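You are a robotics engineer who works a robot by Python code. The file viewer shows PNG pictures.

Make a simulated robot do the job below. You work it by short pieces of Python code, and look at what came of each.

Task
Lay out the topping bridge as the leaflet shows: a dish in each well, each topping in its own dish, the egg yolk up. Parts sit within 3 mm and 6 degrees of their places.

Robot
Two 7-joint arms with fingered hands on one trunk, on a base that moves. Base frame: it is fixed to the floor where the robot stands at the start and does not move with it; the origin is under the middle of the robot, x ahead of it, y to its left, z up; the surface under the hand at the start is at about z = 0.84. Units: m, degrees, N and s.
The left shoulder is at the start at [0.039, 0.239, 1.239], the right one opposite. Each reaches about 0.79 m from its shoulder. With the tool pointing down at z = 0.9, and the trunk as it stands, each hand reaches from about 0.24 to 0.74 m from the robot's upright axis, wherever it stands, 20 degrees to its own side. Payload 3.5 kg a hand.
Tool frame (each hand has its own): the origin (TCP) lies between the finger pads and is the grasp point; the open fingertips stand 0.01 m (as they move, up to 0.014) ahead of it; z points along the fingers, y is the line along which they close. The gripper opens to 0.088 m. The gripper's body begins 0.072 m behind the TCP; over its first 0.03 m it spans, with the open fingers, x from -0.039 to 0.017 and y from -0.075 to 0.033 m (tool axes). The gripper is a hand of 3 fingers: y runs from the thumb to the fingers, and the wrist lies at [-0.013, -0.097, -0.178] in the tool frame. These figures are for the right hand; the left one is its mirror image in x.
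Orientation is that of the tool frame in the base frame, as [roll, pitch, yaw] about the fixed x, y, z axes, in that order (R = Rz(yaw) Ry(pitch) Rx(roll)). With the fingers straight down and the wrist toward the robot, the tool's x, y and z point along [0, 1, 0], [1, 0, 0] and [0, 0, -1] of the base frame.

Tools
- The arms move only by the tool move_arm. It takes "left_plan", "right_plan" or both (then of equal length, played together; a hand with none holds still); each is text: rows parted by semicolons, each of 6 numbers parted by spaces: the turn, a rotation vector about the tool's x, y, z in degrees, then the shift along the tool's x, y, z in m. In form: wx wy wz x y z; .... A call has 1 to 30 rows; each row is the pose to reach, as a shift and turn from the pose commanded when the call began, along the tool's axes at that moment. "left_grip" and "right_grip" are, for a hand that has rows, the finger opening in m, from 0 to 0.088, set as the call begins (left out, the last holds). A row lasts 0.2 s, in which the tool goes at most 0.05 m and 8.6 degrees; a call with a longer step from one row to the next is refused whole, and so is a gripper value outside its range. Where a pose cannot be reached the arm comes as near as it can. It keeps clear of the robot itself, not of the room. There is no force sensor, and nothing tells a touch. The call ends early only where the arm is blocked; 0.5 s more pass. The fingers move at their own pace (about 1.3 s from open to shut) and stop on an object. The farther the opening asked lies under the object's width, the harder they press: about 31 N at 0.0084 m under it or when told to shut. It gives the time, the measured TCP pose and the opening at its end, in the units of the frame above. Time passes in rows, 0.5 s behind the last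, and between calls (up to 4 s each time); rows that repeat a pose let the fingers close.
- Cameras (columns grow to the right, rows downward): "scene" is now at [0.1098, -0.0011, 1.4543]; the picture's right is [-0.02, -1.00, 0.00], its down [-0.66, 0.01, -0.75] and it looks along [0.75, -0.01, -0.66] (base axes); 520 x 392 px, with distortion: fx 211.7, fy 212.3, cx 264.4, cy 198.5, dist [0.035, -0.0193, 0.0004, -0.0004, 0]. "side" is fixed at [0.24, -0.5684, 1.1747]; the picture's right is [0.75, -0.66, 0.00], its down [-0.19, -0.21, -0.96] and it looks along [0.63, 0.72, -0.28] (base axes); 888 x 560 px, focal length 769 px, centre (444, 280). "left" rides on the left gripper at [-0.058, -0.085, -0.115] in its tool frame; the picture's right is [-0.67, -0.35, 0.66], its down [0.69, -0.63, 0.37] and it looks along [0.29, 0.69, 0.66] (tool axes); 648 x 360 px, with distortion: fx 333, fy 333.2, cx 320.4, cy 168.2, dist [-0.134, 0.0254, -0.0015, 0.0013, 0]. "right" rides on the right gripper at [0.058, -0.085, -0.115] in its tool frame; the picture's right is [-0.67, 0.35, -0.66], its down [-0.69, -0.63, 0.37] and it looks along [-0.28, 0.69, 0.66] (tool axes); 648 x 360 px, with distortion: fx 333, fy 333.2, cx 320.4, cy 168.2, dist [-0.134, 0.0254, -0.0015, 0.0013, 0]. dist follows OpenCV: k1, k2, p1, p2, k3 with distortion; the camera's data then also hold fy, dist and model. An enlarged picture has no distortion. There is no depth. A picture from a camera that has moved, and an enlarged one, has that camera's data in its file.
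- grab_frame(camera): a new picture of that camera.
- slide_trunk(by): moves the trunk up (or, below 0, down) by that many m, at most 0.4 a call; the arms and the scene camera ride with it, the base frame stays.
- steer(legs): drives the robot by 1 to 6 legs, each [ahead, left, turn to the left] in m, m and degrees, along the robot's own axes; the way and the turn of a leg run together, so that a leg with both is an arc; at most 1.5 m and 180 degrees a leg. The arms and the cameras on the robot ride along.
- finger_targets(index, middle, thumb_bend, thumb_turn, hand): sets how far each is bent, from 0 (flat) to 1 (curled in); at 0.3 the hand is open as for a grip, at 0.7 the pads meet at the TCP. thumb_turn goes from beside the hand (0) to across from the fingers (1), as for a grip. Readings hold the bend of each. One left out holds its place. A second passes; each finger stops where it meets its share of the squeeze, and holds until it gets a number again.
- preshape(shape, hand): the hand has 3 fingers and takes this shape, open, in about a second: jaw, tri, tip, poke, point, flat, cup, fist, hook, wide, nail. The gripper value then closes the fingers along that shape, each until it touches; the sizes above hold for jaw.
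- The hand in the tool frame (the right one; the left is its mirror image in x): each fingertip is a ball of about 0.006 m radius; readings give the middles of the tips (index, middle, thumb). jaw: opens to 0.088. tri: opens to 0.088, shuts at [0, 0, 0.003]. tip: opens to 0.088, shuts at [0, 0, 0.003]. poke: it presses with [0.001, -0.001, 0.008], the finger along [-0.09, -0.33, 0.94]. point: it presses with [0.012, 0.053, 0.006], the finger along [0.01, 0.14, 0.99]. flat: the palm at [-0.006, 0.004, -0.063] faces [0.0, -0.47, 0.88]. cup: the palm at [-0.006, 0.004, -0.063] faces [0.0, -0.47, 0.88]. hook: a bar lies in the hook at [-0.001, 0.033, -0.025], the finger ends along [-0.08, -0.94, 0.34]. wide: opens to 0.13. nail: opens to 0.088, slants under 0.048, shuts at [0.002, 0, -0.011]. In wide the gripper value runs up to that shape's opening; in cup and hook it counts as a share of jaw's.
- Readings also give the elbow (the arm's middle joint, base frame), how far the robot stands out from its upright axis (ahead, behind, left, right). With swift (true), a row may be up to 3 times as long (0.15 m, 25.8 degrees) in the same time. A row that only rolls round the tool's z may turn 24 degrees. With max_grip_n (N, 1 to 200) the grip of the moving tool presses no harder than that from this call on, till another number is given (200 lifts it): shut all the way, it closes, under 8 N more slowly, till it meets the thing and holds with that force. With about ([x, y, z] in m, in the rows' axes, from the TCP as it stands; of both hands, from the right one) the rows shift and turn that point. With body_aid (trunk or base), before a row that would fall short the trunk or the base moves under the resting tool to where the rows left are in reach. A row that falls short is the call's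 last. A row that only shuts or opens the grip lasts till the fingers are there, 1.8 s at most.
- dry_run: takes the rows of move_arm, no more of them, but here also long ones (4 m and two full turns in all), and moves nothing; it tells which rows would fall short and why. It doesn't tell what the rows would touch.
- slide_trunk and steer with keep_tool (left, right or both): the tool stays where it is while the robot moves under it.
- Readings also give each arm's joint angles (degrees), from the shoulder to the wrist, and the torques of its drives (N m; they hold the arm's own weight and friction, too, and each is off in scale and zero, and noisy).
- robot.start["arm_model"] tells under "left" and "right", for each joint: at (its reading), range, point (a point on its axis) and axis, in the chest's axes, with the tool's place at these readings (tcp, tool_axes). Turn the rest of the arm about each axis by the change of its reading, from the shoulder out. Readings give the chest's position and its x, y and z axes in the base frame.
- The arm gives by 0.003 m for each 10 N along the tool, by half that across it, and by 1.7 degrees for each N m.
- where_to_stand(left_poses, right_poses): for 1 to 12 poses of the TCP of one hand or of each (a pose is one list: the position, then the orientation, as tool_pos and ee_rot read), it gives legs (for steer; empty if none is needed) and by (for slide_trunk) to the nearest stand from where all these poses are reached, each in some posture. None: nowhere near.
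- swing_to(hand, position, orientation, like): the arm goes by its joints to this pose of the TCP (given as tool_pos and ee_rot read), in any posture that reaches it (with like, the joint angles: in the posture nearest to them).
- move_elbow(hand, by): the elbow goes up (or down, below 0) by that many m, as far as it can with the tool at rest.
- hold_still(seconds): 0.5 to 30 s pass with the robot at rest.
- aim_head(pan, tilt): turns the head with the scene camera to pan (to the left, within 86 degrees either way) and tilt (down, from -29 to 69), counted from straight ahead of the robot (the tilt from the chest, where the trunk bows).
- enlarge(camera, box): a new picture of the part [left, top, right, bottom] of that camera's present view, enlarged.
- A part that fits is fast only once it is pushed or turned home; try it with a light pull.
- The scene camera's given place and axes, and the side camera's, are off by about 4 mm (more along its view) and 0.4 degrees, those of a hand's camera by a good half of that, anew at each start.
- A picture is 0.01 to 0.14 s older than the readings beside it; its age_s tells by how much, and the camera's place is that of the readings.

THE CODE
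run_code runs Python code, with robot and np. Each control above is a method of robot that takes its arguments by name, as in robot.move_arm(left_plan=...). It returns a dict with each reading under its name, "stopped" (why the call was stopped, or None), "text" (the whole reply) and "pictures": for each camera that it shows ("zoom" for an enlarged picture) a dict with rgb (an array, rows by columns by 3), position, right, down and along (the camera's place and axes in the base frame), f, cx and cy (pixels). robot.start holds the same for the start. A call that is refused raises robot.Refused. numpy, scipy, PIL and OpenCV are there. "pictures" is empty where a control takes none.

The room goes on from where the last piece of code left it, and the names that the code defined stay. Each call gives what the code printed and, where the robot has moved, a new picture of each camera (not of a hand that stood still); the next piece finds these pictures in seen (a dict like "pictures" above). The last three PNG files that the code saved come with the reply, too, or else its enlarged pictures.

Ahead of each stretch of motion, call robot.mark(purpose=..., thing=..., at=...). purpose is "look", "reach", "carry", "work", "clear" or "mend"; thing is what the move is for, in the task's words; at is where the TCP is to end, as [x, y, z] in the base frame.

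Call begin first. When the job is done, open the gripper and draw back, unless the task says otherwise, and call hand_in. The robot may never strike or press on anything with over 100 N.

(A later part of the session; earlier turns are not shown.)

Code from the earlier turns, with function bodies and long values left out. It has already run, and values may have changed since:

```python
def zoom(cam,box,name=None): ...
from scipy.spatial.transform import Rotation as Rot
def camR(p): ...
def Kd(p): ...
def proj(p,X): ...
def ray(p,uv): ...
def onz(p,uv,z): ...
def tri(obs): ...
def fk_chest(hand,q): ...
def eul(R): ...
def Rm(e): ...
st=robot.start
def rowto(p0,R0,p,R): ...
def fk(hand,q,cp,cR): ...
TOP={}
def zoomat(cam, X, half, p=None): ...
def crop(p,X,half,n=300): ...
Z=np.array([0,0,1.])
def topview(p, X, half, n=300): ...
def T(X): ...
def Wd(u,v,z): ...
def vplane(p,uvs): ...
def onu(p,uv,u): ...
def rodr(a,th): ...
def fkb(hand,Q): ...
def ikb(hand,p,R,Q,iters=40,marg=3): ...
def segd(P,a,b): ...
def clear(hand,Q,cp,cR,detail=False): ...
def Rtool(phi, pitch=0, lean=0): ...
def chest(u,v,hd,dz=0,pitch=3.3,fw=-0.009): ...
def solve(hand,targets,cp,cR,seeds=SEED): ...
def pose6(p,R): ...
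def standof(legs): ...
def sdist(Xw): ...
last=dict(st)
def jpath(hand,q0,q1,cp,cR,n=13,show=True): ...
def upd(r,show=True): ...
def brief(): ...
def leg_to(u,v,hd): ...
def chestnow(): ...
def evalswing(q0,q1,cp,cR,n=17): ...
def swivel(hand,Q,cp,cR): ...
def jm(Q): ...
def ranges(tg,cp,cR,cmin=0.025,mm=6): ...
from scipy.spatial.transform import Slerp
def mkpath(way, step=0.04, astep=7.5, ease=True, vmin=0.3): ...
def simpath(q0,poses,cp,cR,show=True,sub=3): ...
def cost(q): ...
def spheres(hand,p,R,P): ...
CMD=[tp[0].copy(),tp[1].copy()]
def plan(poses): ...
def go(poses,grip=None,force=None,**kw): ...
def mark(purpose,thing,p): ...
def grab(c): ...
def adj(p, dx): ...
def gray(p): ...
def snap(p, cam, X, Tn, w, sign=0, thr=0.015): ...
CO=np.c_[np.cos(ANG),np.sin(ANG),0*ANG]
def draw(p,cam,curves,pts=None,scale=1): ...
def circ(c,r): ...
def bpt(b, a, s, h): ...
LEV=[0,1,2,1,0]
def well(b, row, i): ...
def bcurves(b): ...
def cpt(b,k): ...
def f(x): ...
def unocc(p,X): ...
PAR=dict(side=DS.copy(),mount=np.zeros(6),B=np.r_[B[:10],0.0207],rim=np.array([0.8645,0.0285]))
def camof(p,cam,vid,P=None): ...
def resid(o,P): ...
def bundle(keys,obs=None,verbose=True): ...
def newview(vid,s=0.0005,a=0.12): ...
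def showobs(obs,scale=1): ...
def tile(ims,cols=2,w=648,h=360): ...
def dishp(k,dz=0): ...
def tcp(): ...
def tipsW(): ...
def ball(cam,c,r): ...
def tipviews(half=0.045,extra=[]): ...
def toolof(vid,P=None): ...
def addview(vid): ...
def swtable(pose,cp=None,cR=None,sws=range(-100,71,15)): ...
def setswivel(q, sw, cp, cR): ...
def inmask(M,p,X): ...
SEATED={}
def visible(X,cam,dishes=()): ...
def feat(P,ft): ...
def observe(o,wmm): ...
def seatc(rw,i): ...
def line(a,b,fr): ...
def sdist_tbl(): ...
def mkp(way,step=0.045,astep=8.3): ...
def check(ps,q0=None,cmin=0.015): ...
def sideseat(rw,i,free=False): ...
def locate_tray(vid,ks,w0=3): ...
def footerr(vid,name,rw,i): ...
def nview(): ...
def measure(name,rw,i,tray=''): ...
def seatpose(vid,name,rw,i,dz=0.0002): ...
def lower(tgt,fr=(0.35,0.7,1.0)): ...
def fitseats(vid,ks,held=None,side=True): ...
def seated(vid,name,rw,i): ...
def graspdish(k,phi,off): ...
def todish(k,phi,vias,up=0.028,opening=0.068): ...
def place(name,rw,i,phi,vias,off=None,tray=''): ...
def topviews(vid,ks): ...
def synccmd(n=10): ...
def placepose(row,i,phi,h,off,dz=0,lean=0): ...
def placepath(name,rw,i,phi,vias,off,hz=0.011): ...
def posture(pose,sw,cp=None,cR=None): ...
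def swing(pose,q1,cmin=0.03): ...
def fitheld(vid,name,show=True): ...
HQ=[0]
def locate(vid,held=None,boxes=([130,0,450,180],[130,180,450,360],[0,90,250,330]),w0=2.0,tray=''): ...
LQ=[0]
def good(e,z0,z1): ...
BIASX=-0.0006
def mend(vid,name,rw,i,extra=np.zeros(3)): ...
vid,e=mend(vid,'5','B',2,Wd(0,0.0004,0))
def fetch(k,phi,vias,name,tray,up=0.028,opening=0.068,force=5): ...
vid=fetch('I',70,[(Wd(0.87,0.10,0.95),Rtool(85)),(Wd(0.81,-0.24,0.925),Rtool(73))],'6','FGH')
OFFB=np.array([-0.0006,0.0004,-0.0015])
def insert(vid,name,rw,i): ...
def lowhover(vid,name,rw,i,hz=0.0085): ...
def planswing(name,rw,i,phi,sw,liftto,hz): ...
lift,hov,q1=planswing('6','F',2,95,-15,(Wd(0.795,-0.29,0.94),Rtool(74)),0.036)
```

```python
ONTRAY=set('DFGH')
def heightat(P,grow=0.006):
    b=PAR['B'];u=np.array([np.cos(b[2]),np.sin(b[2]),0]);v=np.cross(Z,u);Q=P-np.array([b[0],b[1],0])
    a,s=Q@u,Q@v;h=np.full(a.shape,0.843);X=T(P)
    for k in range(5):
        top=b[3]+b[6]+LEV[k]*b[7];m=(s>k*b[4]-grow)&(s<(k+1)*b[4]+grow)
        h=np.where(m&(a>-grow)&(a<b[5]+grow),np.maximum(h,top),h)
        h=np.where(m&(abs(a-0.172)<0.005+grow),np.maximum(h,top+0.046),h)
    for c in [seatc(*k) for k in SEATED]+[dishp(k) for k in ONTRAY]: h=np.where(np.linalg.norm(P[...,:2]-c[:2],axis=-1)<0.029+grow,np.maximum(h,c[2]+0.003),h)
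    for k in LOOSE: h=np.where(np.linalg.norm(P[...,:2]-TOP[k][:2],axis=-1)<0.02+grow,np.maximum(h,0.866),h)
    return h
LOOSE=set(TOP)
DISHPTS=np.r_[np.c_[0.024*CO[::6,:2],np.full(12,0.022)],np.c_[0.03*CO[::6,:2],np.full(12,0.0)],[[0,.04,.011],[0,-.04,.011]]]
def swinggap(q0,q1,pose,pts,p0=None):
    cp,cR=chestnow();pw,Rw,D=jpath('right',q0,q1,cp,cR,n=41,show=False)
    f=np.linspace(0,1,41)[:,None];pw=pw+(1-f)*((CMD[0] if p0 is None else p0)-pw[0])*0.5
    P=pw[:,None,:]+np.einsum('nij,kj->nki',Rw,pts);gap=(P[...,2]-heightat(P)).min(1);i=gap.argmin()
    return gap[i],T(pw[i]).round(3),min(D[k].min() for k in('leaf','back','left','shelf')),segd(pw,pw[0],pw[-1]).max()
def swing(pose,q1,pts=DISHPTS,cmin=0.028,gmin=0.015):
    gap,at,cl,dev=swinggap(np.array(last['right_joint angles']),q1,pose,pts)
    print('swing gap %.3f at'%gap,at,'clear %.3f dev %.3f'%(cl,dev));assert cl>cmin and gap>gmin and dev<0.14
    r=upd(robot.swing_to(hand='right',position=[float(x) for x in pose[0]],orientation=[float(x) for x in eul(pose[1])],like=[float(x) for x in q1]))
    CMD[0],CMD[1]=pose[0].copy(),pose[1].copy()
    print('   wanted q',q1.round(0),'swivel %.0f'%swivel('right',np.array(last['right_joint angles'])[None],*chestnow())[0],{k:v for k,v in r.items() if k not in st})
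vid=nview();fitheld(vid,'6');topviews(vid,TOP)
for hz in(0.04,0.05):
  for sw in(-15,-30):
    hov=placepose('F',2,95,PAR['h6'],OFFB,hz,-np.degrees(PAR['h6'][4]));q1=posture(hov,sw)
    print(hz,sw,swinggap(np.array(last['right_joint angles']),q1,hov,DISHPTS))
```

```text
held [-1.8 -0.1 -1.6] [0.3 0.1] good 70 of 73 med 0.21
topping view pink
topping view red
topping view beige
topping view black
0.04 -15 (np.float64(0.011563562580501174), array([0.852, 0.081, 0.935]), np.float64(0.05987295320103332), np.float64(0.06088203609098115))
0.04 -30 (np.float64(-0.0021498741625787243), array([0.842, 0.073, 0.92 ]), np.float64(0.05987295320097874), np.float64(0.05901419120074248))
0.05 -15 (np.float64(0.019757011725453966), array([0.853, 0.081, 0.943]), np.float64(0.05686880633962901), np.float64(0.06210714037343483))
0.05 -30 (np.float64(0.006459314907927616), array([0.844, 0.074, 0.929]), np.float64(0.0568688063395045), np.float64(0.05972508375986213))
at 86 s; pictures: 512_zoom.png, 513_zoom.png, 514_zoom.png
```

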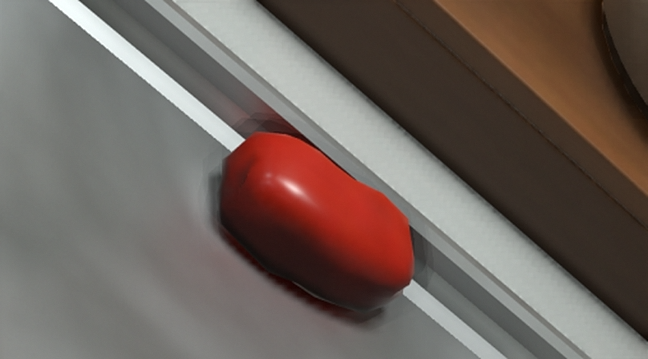

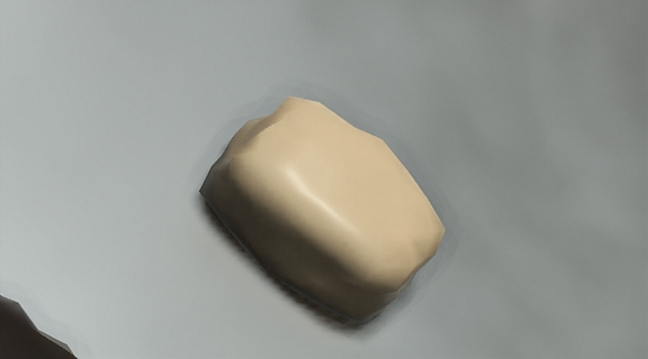

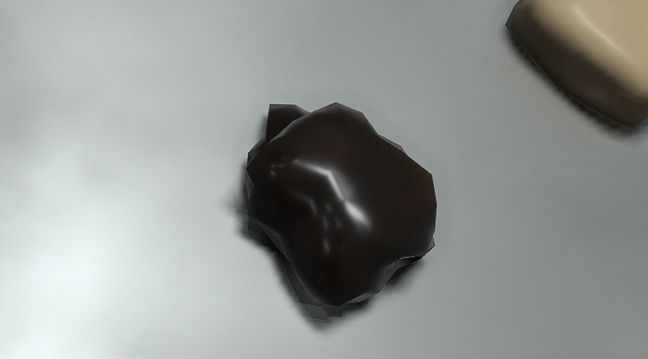

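```python
hov=placepose('F',2,95,PAR['h6'],OFFB,0.048,0);q1=posture(hov,-10)
mark('carry','dish',hov[0]-Z*0.048)
swing(hov,q1)
vid,e=measure('6','F',2)
if good(e,0.025,0.06): vid,e=lowhover(vid,'6','F',2)
if good(e,0.005,0.013): vid,e=insert(vid,'6','F',2)
```

```text
swing gap 0.023 at [0.855 0.084 0.947] clear 0.058 dev 0.064
t 88.5 stop None | TCP(uvz) [0.8151 0.1946 0.963 ] phi 95.0 zax [ 0. -0. -1.] w 0.0496 | q [-35.4, 64.5, 34.2, 102.1, 102.7, -63.8, -4.3] elb [ 0.748 -0.172  1.155] chest z 1.2402
   wanted q [-35.  65.  33. 102. 103. -63.  -4.] swivel -10 {}
held [-2.2  0.2 -1.5] [0.4 0.4] good 64 of 70 med 0.28
view 26 [-0.2  0.5  0.2 -1.  -1.1 -1.3] n 321 med 0.23 inl 0.97 | true-cmd uvz [-1.   0.1 -1.8] [ 0.04  0.06 -0.04] {'sB2': [-0.7, -1.2], 'sF3': [0.9, -1.3]}
foot - well floor (uvz mm) [-0.3 -0.3 48.3] tilt [0.007 0.008 1.   ]
t 89.6 stop None | TCP(uvz) [0.8162 0.1952 0.9231] phi 95.0 zax [ 0.006  0.009 -1.   ] w 0.0496 | q [-31.9, 60.8, 29.0, 99.3, 98.5, -60.4, -8.6] elb [ 0.739 -0.172  1.126] chest z 1.2402
EXTRA {"right joints allow a turn about the tool's z of": [110.0, -230.0]}
   err mm [ 0.2  0.1 -0.2] deg [-0.08  0.05 -0.  ] swivel -12 leaf 0.075 tips [[0.005, 0.03, 0.0029], [-0.0099, 0.03, 0.0033], [-0.0006, -0.0338, 0.0026]]
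held [-2.1  0.1 -1.7] [0.4 0.2] good 66 of 72 med 0.25
view 27 [ 0.2  0.1 -0.6  0.7 -0.8 -1.6] n 300 med 0.25 inl 0.96 | true-cmd uvz [-0.8  0.3 -1.3] [-0.07  0.09 -0.02] {'sB2': [-0.9, -1.4], 'sF3': [0.9, -1.3]}
foot - well floor (uvz mm) [0.9 0.2 9.2] tilt [-0.003 -0.001  1.   ]
foot - well floor (uvz mm) [0.9 0.2 9.2] tilt [-0.003 -0.001  1.   ]
t 90.4 stop None | TCP(uvz) [0.8166 0.1962 0.9153] phi 95.0 zax [ 0.006  0.008 -1.   ] w 0.048 | q [-31.1, 60.0, 27.8, 98.4, 97.7, -59.9, -9.6] elb [ 0.738 -0.168  1.126] chest z 1.2408
EXTRA {"right joints allow a turn about the tool's z of": [120.0, -230.0]}
   err mm [0.9 1.2 0.9] deg [ 0.02  0.05 -0.  ] swivel -12 leaf 0.073 tips [[0.0047, 0.0294, 0.003], [-0.0084, 0.0291, 0.0032], [0.0009, -0.0319, 0.003]]
held [-1.3  0.9 -2.3] [ 2.6 -3.5] good 66 of 73 med 0.29
view 28 [ 0.7  0.3 -0.3 -1.4 -0.  -1.1] n 293 med 0.22 inl 0.97 | true-cmd uvz [-0.6  0.8 -1.1] [-0.05  0.03 -0.09] {'sB2': [-0.9, -1.4], 'sF3': [0.9, -1.3]}
foot - well floor (uvz mm) [1.4 0.6 1.2] tilt [-0.072  0.031  0.997]
at 90 s; pictures: scene, right, side, z1.png
```

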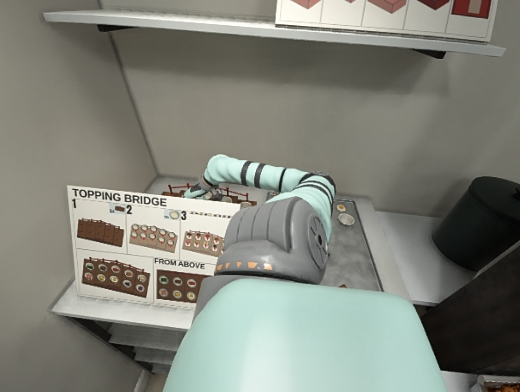

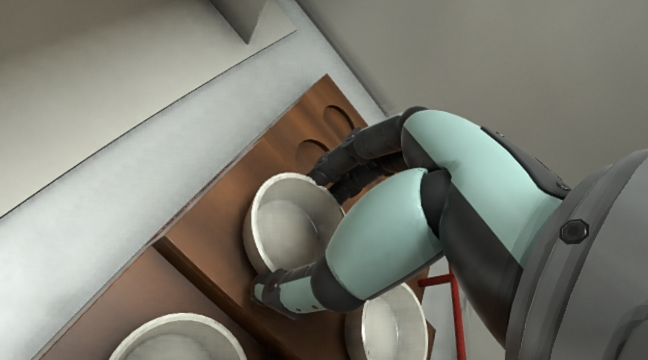

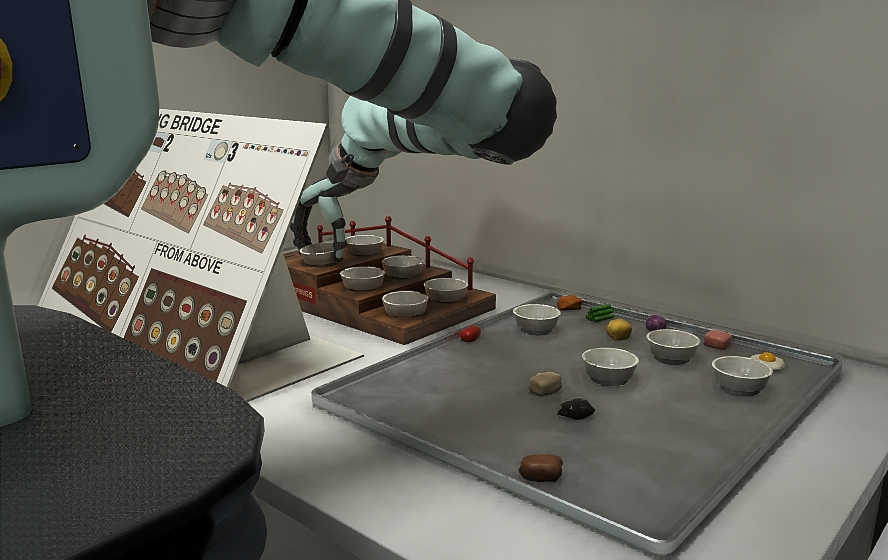

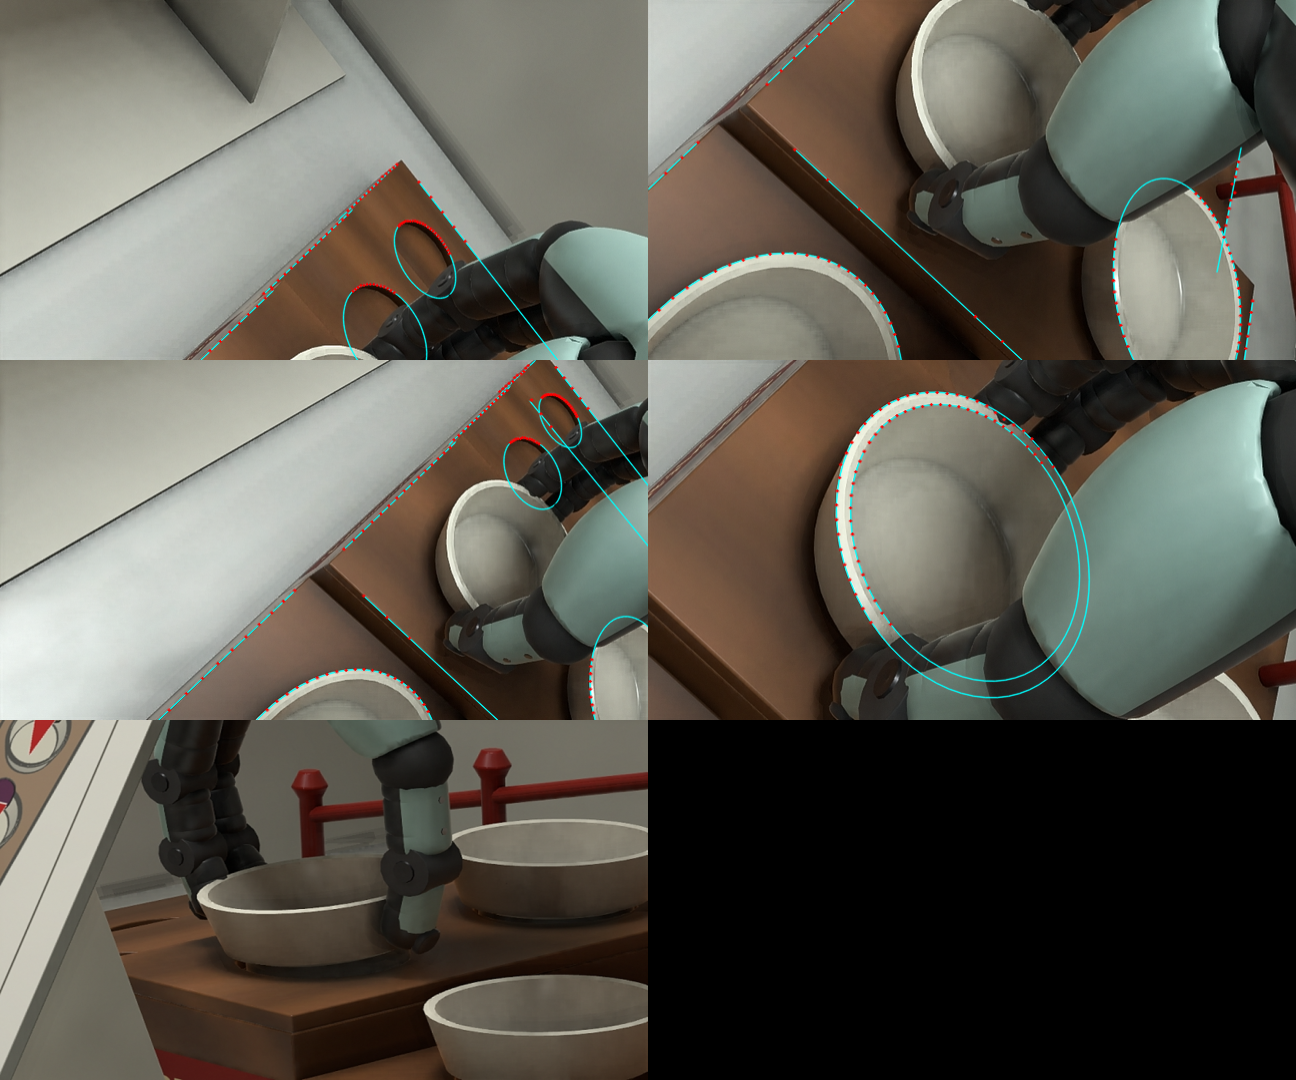

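```python
BIASX=0.0
vid,e=mend(vid,'6','F',2)
```

```text
[ 0.07931078 -1.20840235 -0.67366017]
t 91.5 stop None | TCP(uvz) [0.8154 0.1945 0.9144] phi 94.8 zax [-0.065  0.042 -0.997] w 0.048 | q [-30.5, 58.6, 28.9, 95.7, 104.0, -60.9, -13.9] elb [ 0.732 -0.173  1.118] chest z 1.2407
EXTRA {"right joints allow a turn about the tool's z of": [120.0, -230.0]}
   err mm [-0.4  0.8  0.6] deg [-0.16 -0.    0.05] swivel -14 leaf 0.081 tips [[0.0055, 0.0297, 0.0043], [-0.0085, 0.0292, 0.0036], [-0.0007, -0.0316, 0.0031]]
held [-2.   0.9 -2.1] [ 2.5 -1.7] good 68 of 72 med 0.24
view 29 [ 0.3  0.1 -0.6  1.2 -0.3 -0.9] n 300 med 0.21 inl 0.99 | true-cmd uvz [-0.3  0.9 -0.9] [-0.14 -0.04 -0.07] {'sB2': [-0.9, -1.3], 'sF3': [1.0, -1.3]}
foot - well floor (uvz mm) [0.4 0.1 0.4] tilt [ 0.03  -0.001  1.   ]
at 91 s; pictures: scene, right, side, z1.png
```

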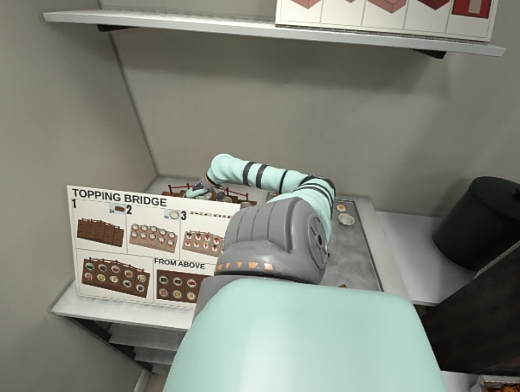

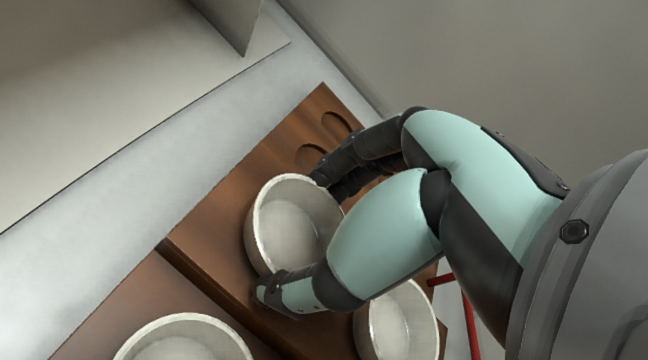

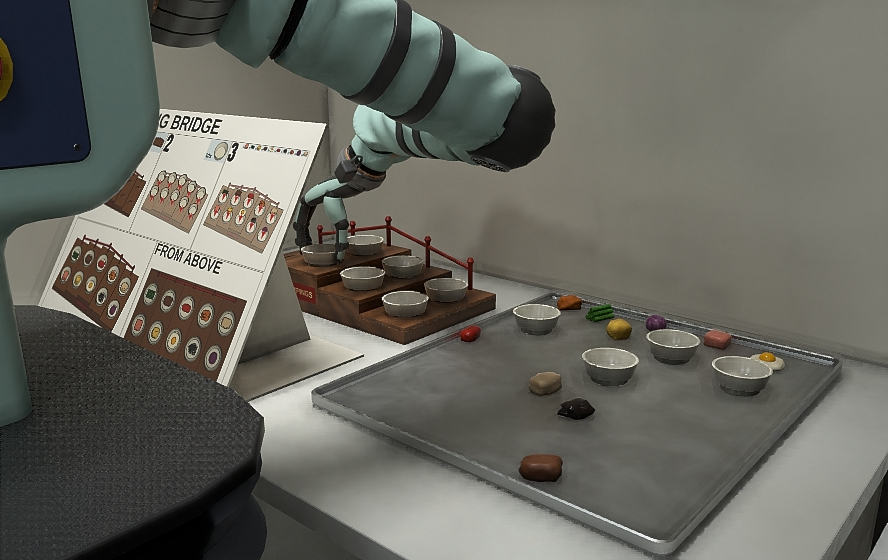

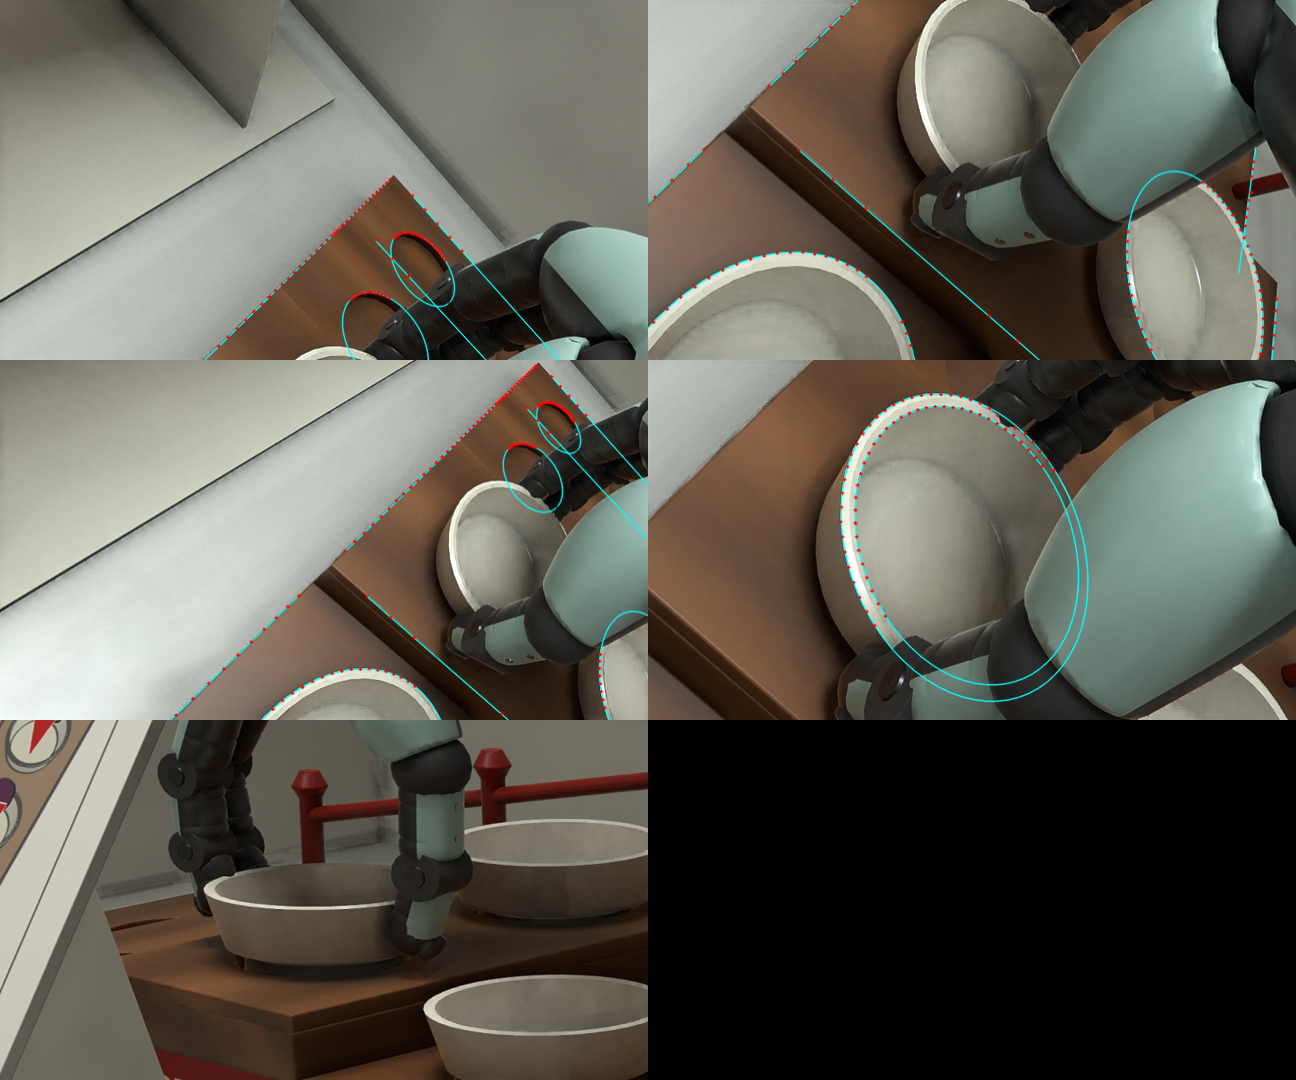

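```python
seated(vid,'6','F',2)
OFFT=np.array([-0.0005,0.0004,-0.001])
vid=fetch('F',55,[(Wd(0.83,0.10,0.95),Rtool(90)),(Wd(0.838,-0.16,0.925),Rtool(60))],'7','DGH');ONTRAY.discard('F')
def planleft(name,rw,i,phi,phis,sws,zs,liftto):
    cp,cR=chestnow();lift=mkp([tuple(CMD),(CMD[0]+Z*0.03,CMD[1]),liftto])
    q0=simpath(last['right_joint angles'],lift,cp,cR,show=False)[-1];fin=placepose(rw,i,phi,PAR['h'+name],OFFB,0.0)
    for ph in phis:
      for sw in sws:
        for z in zs:
            e=(np.r_[fin[0][:2],z]+Wd(0,-0.006,0),Rtool(ph));q1=posture(e,sw);gp=swinggap(q0,q1,e,DISHPTS,liftto[0])
            qq=simpath(q1,mkp([e,(fin[0]+Z*0.02,fin[1]),fin]),cp,cR,show=False);D=clear('right',qq,cp,cR,True)
            print(ph,sw,z,q1.round(0),'gap %.3f cl %.3f dev %.3f'%(gp[0],gp[2],gp[3]),'| down: leaf %.3f left %.3f'%(D['leaf'].min(),D['left'].min()),qq[-1].round(0))
    return lift
lift=planleft('7','B',1,50,(50,),(10,25),(0.95,0.965),(Wd(0.85,-0.19,0.955),Rtool(55)))
```

```text
15 rows; pred q [-59.  10.  63.  93. 110. -67. -38.] sw -14 jm 2 {'table': 0.023} every row is in reach
t 92.6 stop None | TCP(uvz) [0.8154 0.1941 0.9144] phi 94.9 zax [-0.065  0.04  -0.997] w 0.0687 | q [-30.5, 58.6, 28.9, 95.7, 104.0, -60.9, -13.9] elb [ 0.731 -0.171  1.118] chest z 1.2407
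EXTRA {"right joints allow a turn about the tool's z of": [120.0, -230.0]}
   err mm [-0.3  0.4  0.6] deg [-0.06  0.   -0.05] swivel -14 leaf 0.081 tips [[0.0045, 0.0398, 0.0041], [-0.0084, 0.0395, 0.0035], [0.0002, -0.0402, 0.0024]]
t 96.5 stop None | TCP(uvz) [ 0.8379 -0.2356  0.8659] phi 55.0 zax [ 0.001 -0.001 -1.   ] w 0.069 | q [-50.7, 6.8, 74.5, 92.7, 105.7, -80.3, -34.1] elb [ 0.51  -0.319  1.064] chest z 1.2394
EXTRA {"right joints allow a turn about the tool's z of": [220.0, -210.0]}
   err mm [ 1.   1.1 -1.6] deg [ 0.  -0.1  0. ] swivel -28 leaf 0.181 tips [[0.0045, 0.0398, 0.0041], [-0.0101, 0.0408, 0.0036], [0.0002, -0.0402, 0.0024]]
t 97.8 stop None | TCP(uvz) [ 0.8378 -0.2357  0.8657] phi 55.0 zax [ 0.002  0.    -1.   ] w 0.0525 | q [-50.7, 6.8, 74.5, 92.7, 105.7, -80.2, -34.1] elb [ 0.505 -0.32   1.061] chest z 1.2394
EXTRA {"right joints allow a turn about the tool's z of": [220.0, -210.0]}
   err mm [ 0.9  1.  -1.8] deg [-0.1 -0.1 -0. ] swivel -28 leaf 0.181 tips [[0.0052, 0.032, 0.0039], [-0.0086, 0.0305, 0.0033], [0.0004, -0.0336, 0.0036]]
[0.46, 0.47, 0.46, 0.99]
held [-1.4  1.  -1.9] [-0.1  0.2] good 65 of 72 med 0.21
view 30 ['D', 'G'] [ 0.3 -0.2 -0.6 -0.6 -0.5 -1. ] n 101 med 0.19 inl 1.0 | true-cmd uvz [ 0.2  1.1 -2.3] [-0.    0.04 -0.07]
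topping view orange
topping view beige
topping view black
50 10 0.95 [-16.  85.   2.  88.  73. -52.  61.] gap -0.047 cl 0.077 dev 0.062 | down: leaf 0.050 left 0.153 [ -8.  77.  -5.  82.  65. -50.  59.]
50 10 0.965 [-18.  87.   5.  89.  75. -53.  61.] gap -0.035 cl 0.080 dev 0.059 | down: leaf 0.049 left 0.153 [ -8.  77.  -5.  82.  65. -50.  59.]
50 25 0.95 [-14.  95. -11.  88.  74. -41.  66.] gap -0.055 cl 0.076 dev 0.081 | down: leaf 0.062 left 0.153 [ -6.  84. -16.  83.  66. -43.  64.]
50 25 0.965 [-18.  97.  -6.  89.  76. -42.  65.] gap -0.039 cl 0.074 dev 0.073 | down: leaf 0.060 left 0.153 [ -6.  83. -14.  83.  66. -44.  63.]
at 98 s; pictures: scene, right, side, z1.png
```

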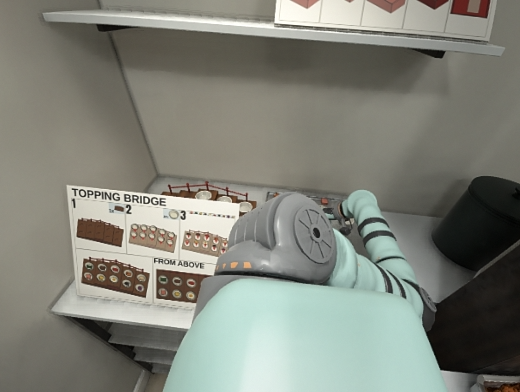

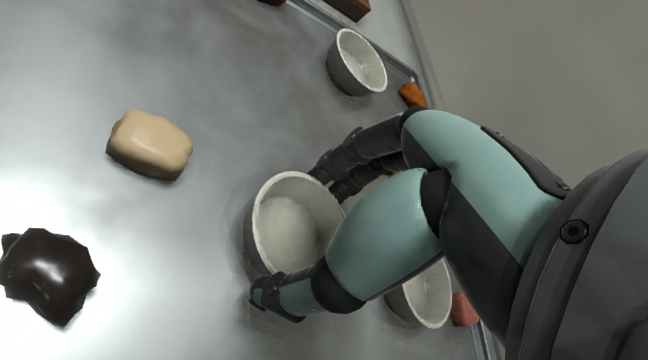

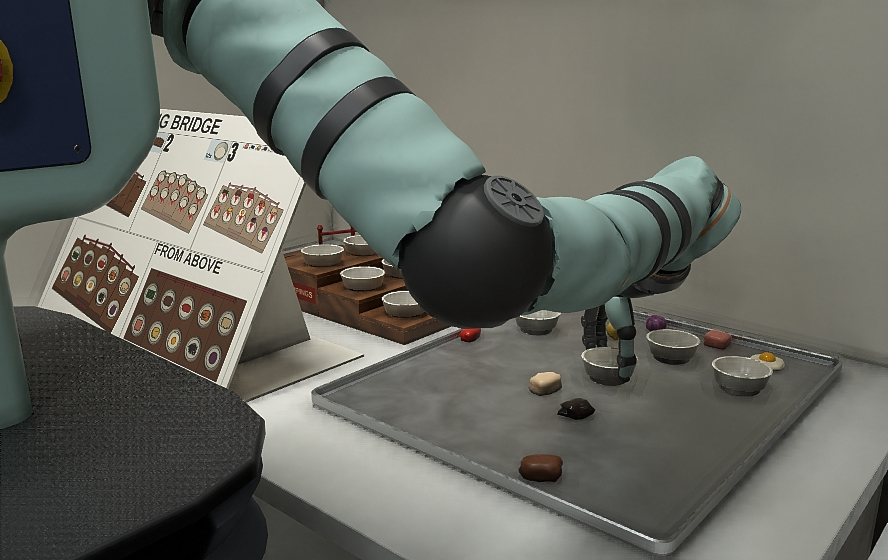

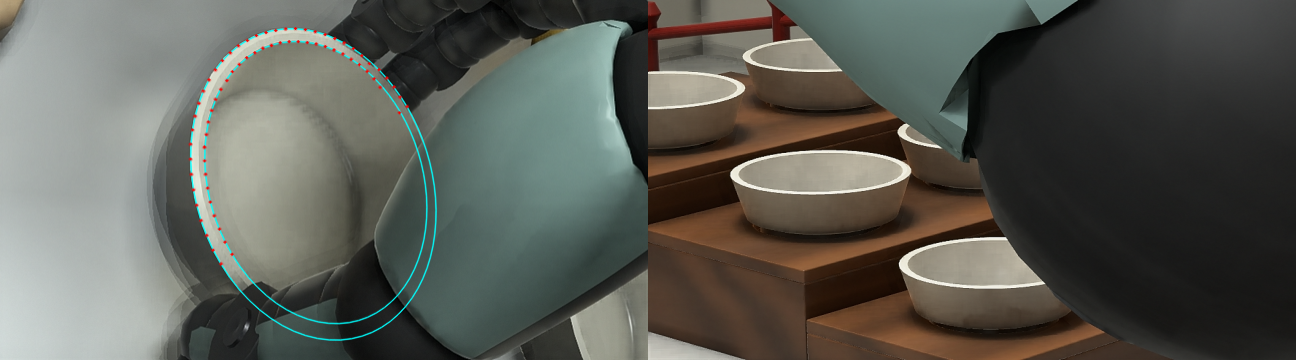

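```python
def searchswing(name,rw,i,phi,phis,sws,zs,lifts,pts=DISHPTS,fin=None,verbose=True):
    cp,cR=chestnow();out=[]
    if fin is None: fin=placepose(rw,i,phi,PAR['h'+name],OFFB,0.0)
    ends=[]
    for ph in phis:
      for sw in sws:
        for z in zs:
            e=(np.r_[fin[0][:2],z]+Wd(0,-0.004,0),Rot.from_euler('z',ph-phi,degrees=True).as_matrix()@fin[1]);q1=posture(e,sw)
            qq=simpath(q1,mkp([e,(fin[0]+Z*0.02,fin[1]),fin]),cp,cR,show=False);D=clear('right',qq,cp,cR,True);ends.append((ph,sw,z,e,q1,min(D['leaf'].min(),D['left'].min())))
    for L in lifts:
        lift=mkp([tuple(CMD),(CMD[0]+Z*0.03,CMD[1])]+L);ql=simpath(last['right_joint angles'],lift,cp,cR,show=False);cl0=clear('right',ql,cp,cR,True)['leaf'].min()
        for ph,sw,z,e,q1,cd in ends:
            gp=swinggap(ql[-1],q1,e,pts,L[-1][0]);out.append((lift,e,q1))
            if verbose: print(len(out)-1,T(L[-1][0]).round(2),'cl0 %.3f'%cl0,ph,sw,z,q1.round(0),'gap %.3f'%gp[0],gp[1],'cl %.3f dev %.3f'%(gp[2],gp[3]),'| down %.3f'%cd)
    return out
opts=searchswing('7','B',1,50,(50,),(5,20),(0.965,0.98),[[(Wd(0.85,-0.12,0.94),Rtool(58)),(Wd(0.87,v_,z_),Rtool(62))] for v_,z_ in((0.0,0.97),(0.07,0.965),(0.12,0.965))])
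```

```text
0 [0.87 0.   0.97] cl0 0.084 50 5 0.965 [-17.  83.   7.  89.  74. -57.  60.] gap -0.003 [0.853 0.196 0.941] cl 0.069 dev 0.042 | down 0.045
1 [0.87 0.   0.97] cl0 0.084 50 5 0.98 [-19.  85.  10.  89.  76. -58.  60.] gap 0.007 [0.856 0.175 0.95 ] cl 0.068 dev 0.040 | down 0.045
2 [0.87 0.   0.97] cl0 0.084 50 20 0.965 [-18.  94.  -3.  89.  76. -45.  64.] gap -0.006 [0.838 0.224 0.936] cl 0.059 dev 0.059 | down 0.057
3 [0.87 0.   0.97] cl0 0.084 50 20 0.98 [-21.  95.   2.  89.  79. -47.  63.] gap 0.005 [0.844 0.208 0.949] cl 0.060 dev 0.052 | down 0.056
4 [0.87 0.07 0.96] cl0 0.066 50 5 0.965 [-17.  83.   7.  89.  74. -57.  60.] gap 0.006 [0.856 0.223 0.949] cl 0.064 dev 0.036 | down 0.045
5 [0.87 0.07 0.96] cl0 0.066 50 5 0.98 [-19.  85.  10.  89.  76. -58.  60.] gap 0.015 [0.857 0.197 0.958] cl 0.064 dev 0.033 | down 0.045
6 [0.87 0.07 0.96] cl0 0.066 50 20 0.965 [-18.  94.  -3.  89.  76. -45.  64.] gap 0.004 [0.839 0.229 0.946] cl 0.054 dev 0.053 | down 0.057
7 [0.87 0.07 0.96] cl0 0.066 50 20 0.98 [-21.  95.   2.  89.  79. -47.  63.] gap 0.014 [0.846 0.224 0.957] cl 0.056 dev 0.046 | down 0.056
8 [0.87 0.12 0.96] cl0 0.064 50 5 0.965 [-17.  83.   7.  89.  74. -57.  60.] gap 0.013 [0.86  0.236 0.955] cl 0.062 dev 0.030 | down 0.045
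9 [0.87 0.12 0.96] cl0 0.064 50 5 0.98 [-19.  85.  10.  89.  76. -58.  60.] gap 0.022 [0.86  0.213 0.964] cl 0.062 dev 0.028 | down 0.045
10 [0.87 0.12 0.96] cl0 0.064 50 20 0.965 [-18.  94.  -3.  89.  76. -45.  64.] gap 0.012 [0.844 0.244 0.952] cl 0.052 dev 0.046 | down 0.057
11 [0.87 0.12 0.96] cl0 0.064 50 20 0.98 [-21.  95.   2.  89.  79. -47.  63.] gap 0.022 [0.85  0.228 0.964] cl 0.055 dev 0.040 | down 0.056
at 98 s; pictures: none, as the robot has not moved
```

```python
def lowhover(vid,name,rw,i,hz=0.008,phi=None):
    tgt=seatpose(vid,name,rw,i,hz)
    if phi is not None:
        y=T(tgt[1][:,1]);Rz=Rot.from_euler('z',phi-np.degrees(np.arctan2(y[1],y[0])),degrees=True).as_matrix()
        w=well(PAR['B'],rw,i);off=toolof(vid)[0]-CMD[0];tgt=(w+Rz@(tgt[0]+off-w)-off,Rz@tgt[1])
    mark('carry','dish',tgt[0]-Z*hz)
    mid=(tgt[0]+Z*min(0.02,0.4*(CMD[0][2]-tgt[0][2])),tgt[1]);ps=mkpath([tuple(CMD),mid,tgt],step=0.028)
    assert check(ps)
    go(ps);return measure(name,rw,i)
lift,e_,q1=opts[11]
mark('carry','dish',placepose('B',1,50,PAR['h7'],OFFB)[0])
assert check(lift);go(lift);swing(e_,q1)
vid,e=measure('7','B',1)
if HQ[0]>45 and LQ[0]>60: vid,e=lowhover(vid,'7','B',1)
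```

```text
11 rows; pred q [-31.  43.  50. 109.  81. -84.  26.] sw -34 jm 11 {'table': 0.045} every row is in reach
t 100.9 stop None | TCP(uvz) [0.8705 0.1206 0.9643] phi 62.0 zax [-0.001 -0.002 -1.   ] w 0.0506 | q [-30.4, 42.4, 51.7, 109.0, 81.9, -86.0, 25.2] elb [ 0.686 -0.201  1.063] chest z 1.2371
EXTRA {"right joints allow a turn about the tool's z of": [180.0, -130.0]}
   err mm [ 0.5  0.6 -0.7] deg [0.1 0.  0. ] swivel -35 leaf 0.070 tips [[0.0052, 0.0308, 0.0042], [-0.0088, 0.031, 0.0028], [-0.0001, -0.031, 0.003]]
swing gap 0.021 at [0.85  0.231 0.963] clear 0.056 dev 0.040
t 102.8 stop None | TCP(uvz) [0.8929 0.2705 0.98  ] phi 50.3 zax [-0.004 -0.002 -1.   ] w 0.0509 | q [-25.7, 95.7, 4.7, 89.8, 79.1, -45.1, 62.8] elb [ 0.775 -0.073  1.266] chest z 1.24
   wanted q [-21.  95.   2.  89.  79. -47.  63.] swivel 22 {}
held [-1.8  1.6 -2.4] [-0.2 -0.3] good 63 of 69 med 0.23
view 31 [-1.3 -0.2 -0.2  0.5 -0.3 -0.2] n 414 med 0.34 inl 0.94 | true-cmd uvz [-0.5  0.9 -2.1] [ 0.23  0.07 -0.3 ] {'sB2': [-0.9, -1.2]}
foot - well floor (uvz mm) [ 0.7 -3.4 83.7] tilt [-0.003  0.003  1.   ]
4 rows; pred q [ -9.  82.  -9.  84.  67. -46.  63.] sw 12 jm 48 {'table': 0.059} every row is in reach
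t 104.2 stop None | TCP(uvz) [0.8922 0.2732 0.903 ] phi 49.8 zax [-0.005  0.005 -1.   ] w 0.0492 | q [-10.8, 82.8, -8.5, 84.6, 66.7, -45.3, 63.0] elb [ 0.776 -0.068  1.194] chest z 1.24
EXTRA {"right joints allow a turn about the tool's z of": [100.0, -10.0]}
   err mm [-0.   0.4 -1.3] deg [0.03 0.16 0.2 ] swivel 12 leaf 0.065 tips [[0.0052, 0.0308, 0.0042], [-0.0095, 0.0301, 0.0039], [-0.0011, -0.0304, 0.0025]]
held [-2.2  1.7 -3. ] [0.8 0.8] good 68 of 73 med 0.23
view 32 [-1.1 -0.9 -0.6 -1.2  1.2 -2.7] n 306 med 0.3 inl 0.97 | true-cmd uvz [-1.   0.3 -2.8] [-0.    0.12  0.13] {'sB2': [-1.0, -1.2]}
foot - well floor (uvz mm) [-0.6 -0.8  7.9] tilt [ 0.025 -0.003  1.   ]
at 104 s; pictures: scene, right, side, z1.png
```

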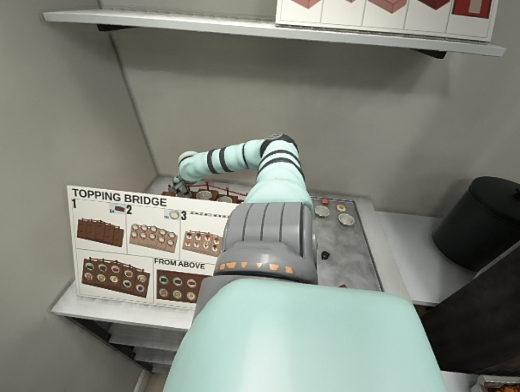

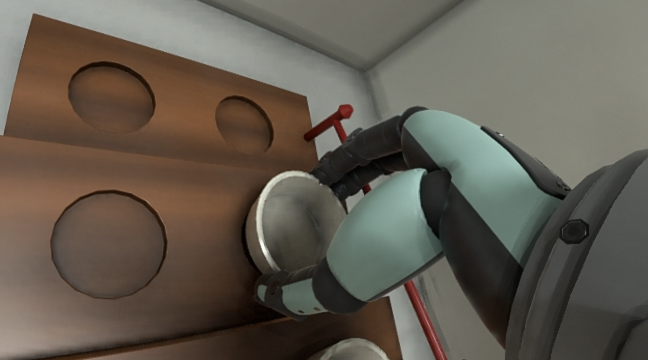

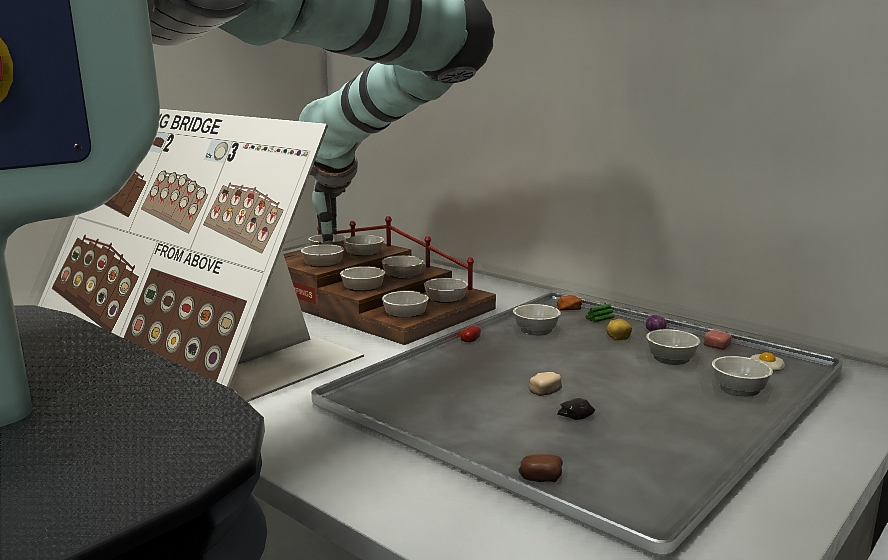

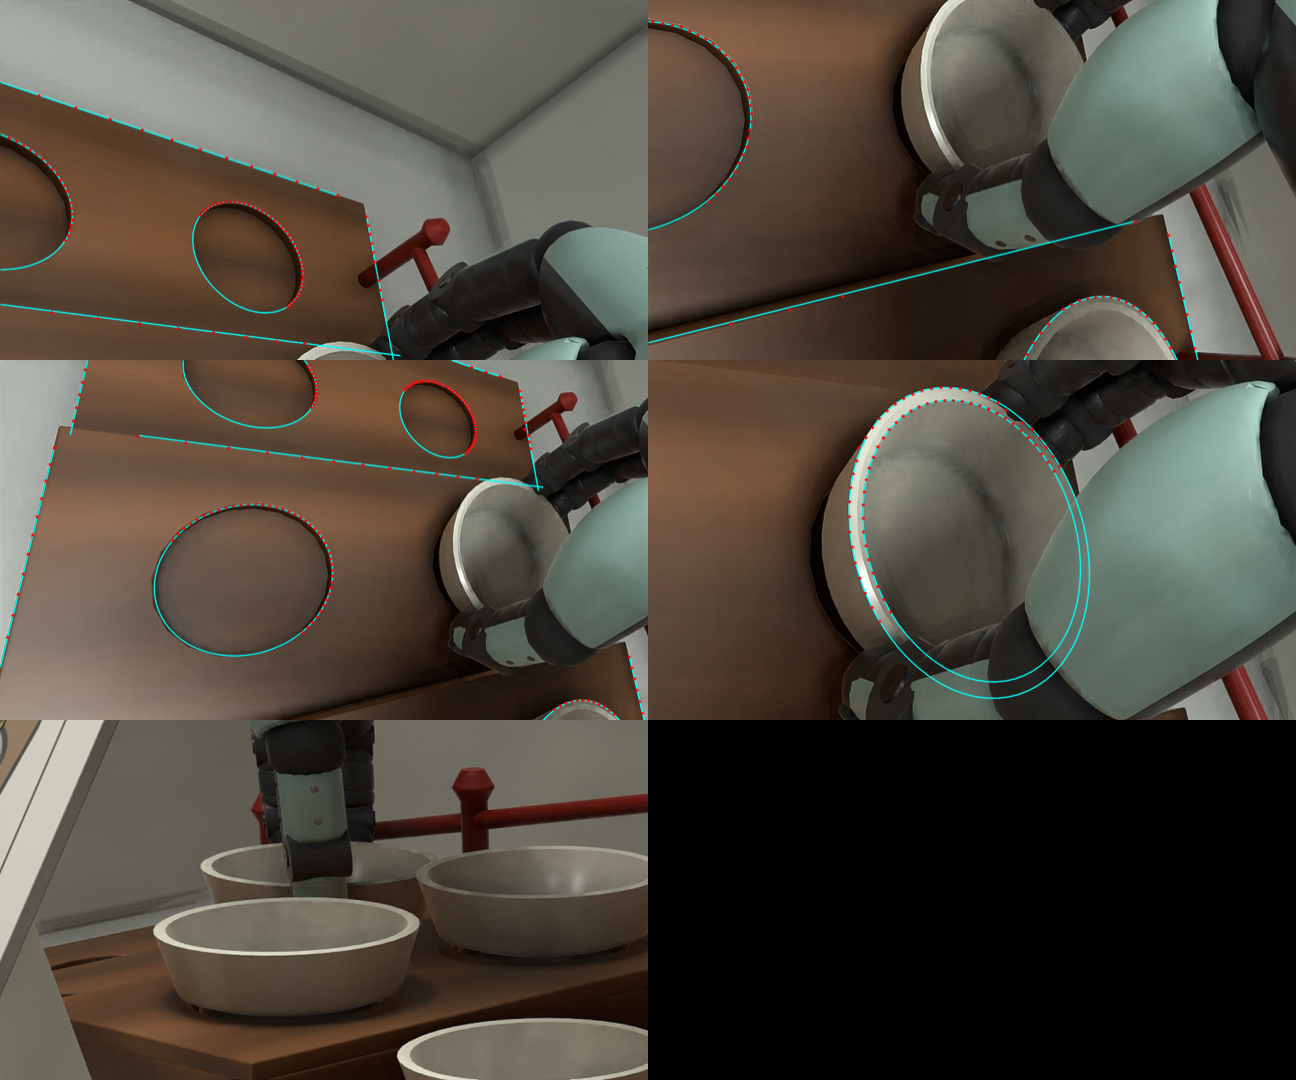

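```python
def insert(vid,name,rw,i,gain=0.85):
    e=footerr(vid,name,rw,i);tgt=(CMD[0]-e*np.array([gain,gain,1])+Z*0.0003,CMD[1].copy())
    mark('carry','dish',tgt[0])
    go(lower(tgt,(0.1,0.55,1.0)));return measure(name,rw,i)
vid,e=insert(vid,'7','B',1)
```

```text
foot - well floor (uvz mm) [-0.6 -0.8  7.9] tilt [ 0.025 -0.003  1.   ]
t 105.3 stop None | TCP(uvz) [0.8924 0.2736 0.8956] phi 49.8 zax [-0.005  0.005 -1.   ] w 0.0492 | q [-9.6, 81.5, -9.3, 83.7, 65.8, -45.3, 62.6] elb [ 0.773 -0.066  1.188] chest z 1.24
EXTRA {"right joints allow a turn about the tool's z of": [100.0, -10.0]}
   err mm [-0.4  0.1 -1.1] deg [0.03 0.16 0.2 ] swivel 11 leaf 0.060 tips [[0.0052, 0.0308, 0.0042], [-0.0095, 0.0301, 0.0039], [0.0003, -0.0302, 0.0022]]
held [-2.   1.8 -2.8] [0.7 0.5] good 62 of 71 med 0.26
view 33 [-1.8 -0.7  0.6 -0.6  2.3 -0.3] n 297 med 0.34 inl 0.96 | true-cmd uvz [-1.7  1.1 -2.3] [0.05 0.15 0.15] {'sB2': [-1.0, -1.2]}
foot - well floor (uvz mm) [-0.8  0.9  0.6] tilt [ 0.02  -0.001  1.   ]
at 105 s; pictures: scene, right, side, z1.png
```

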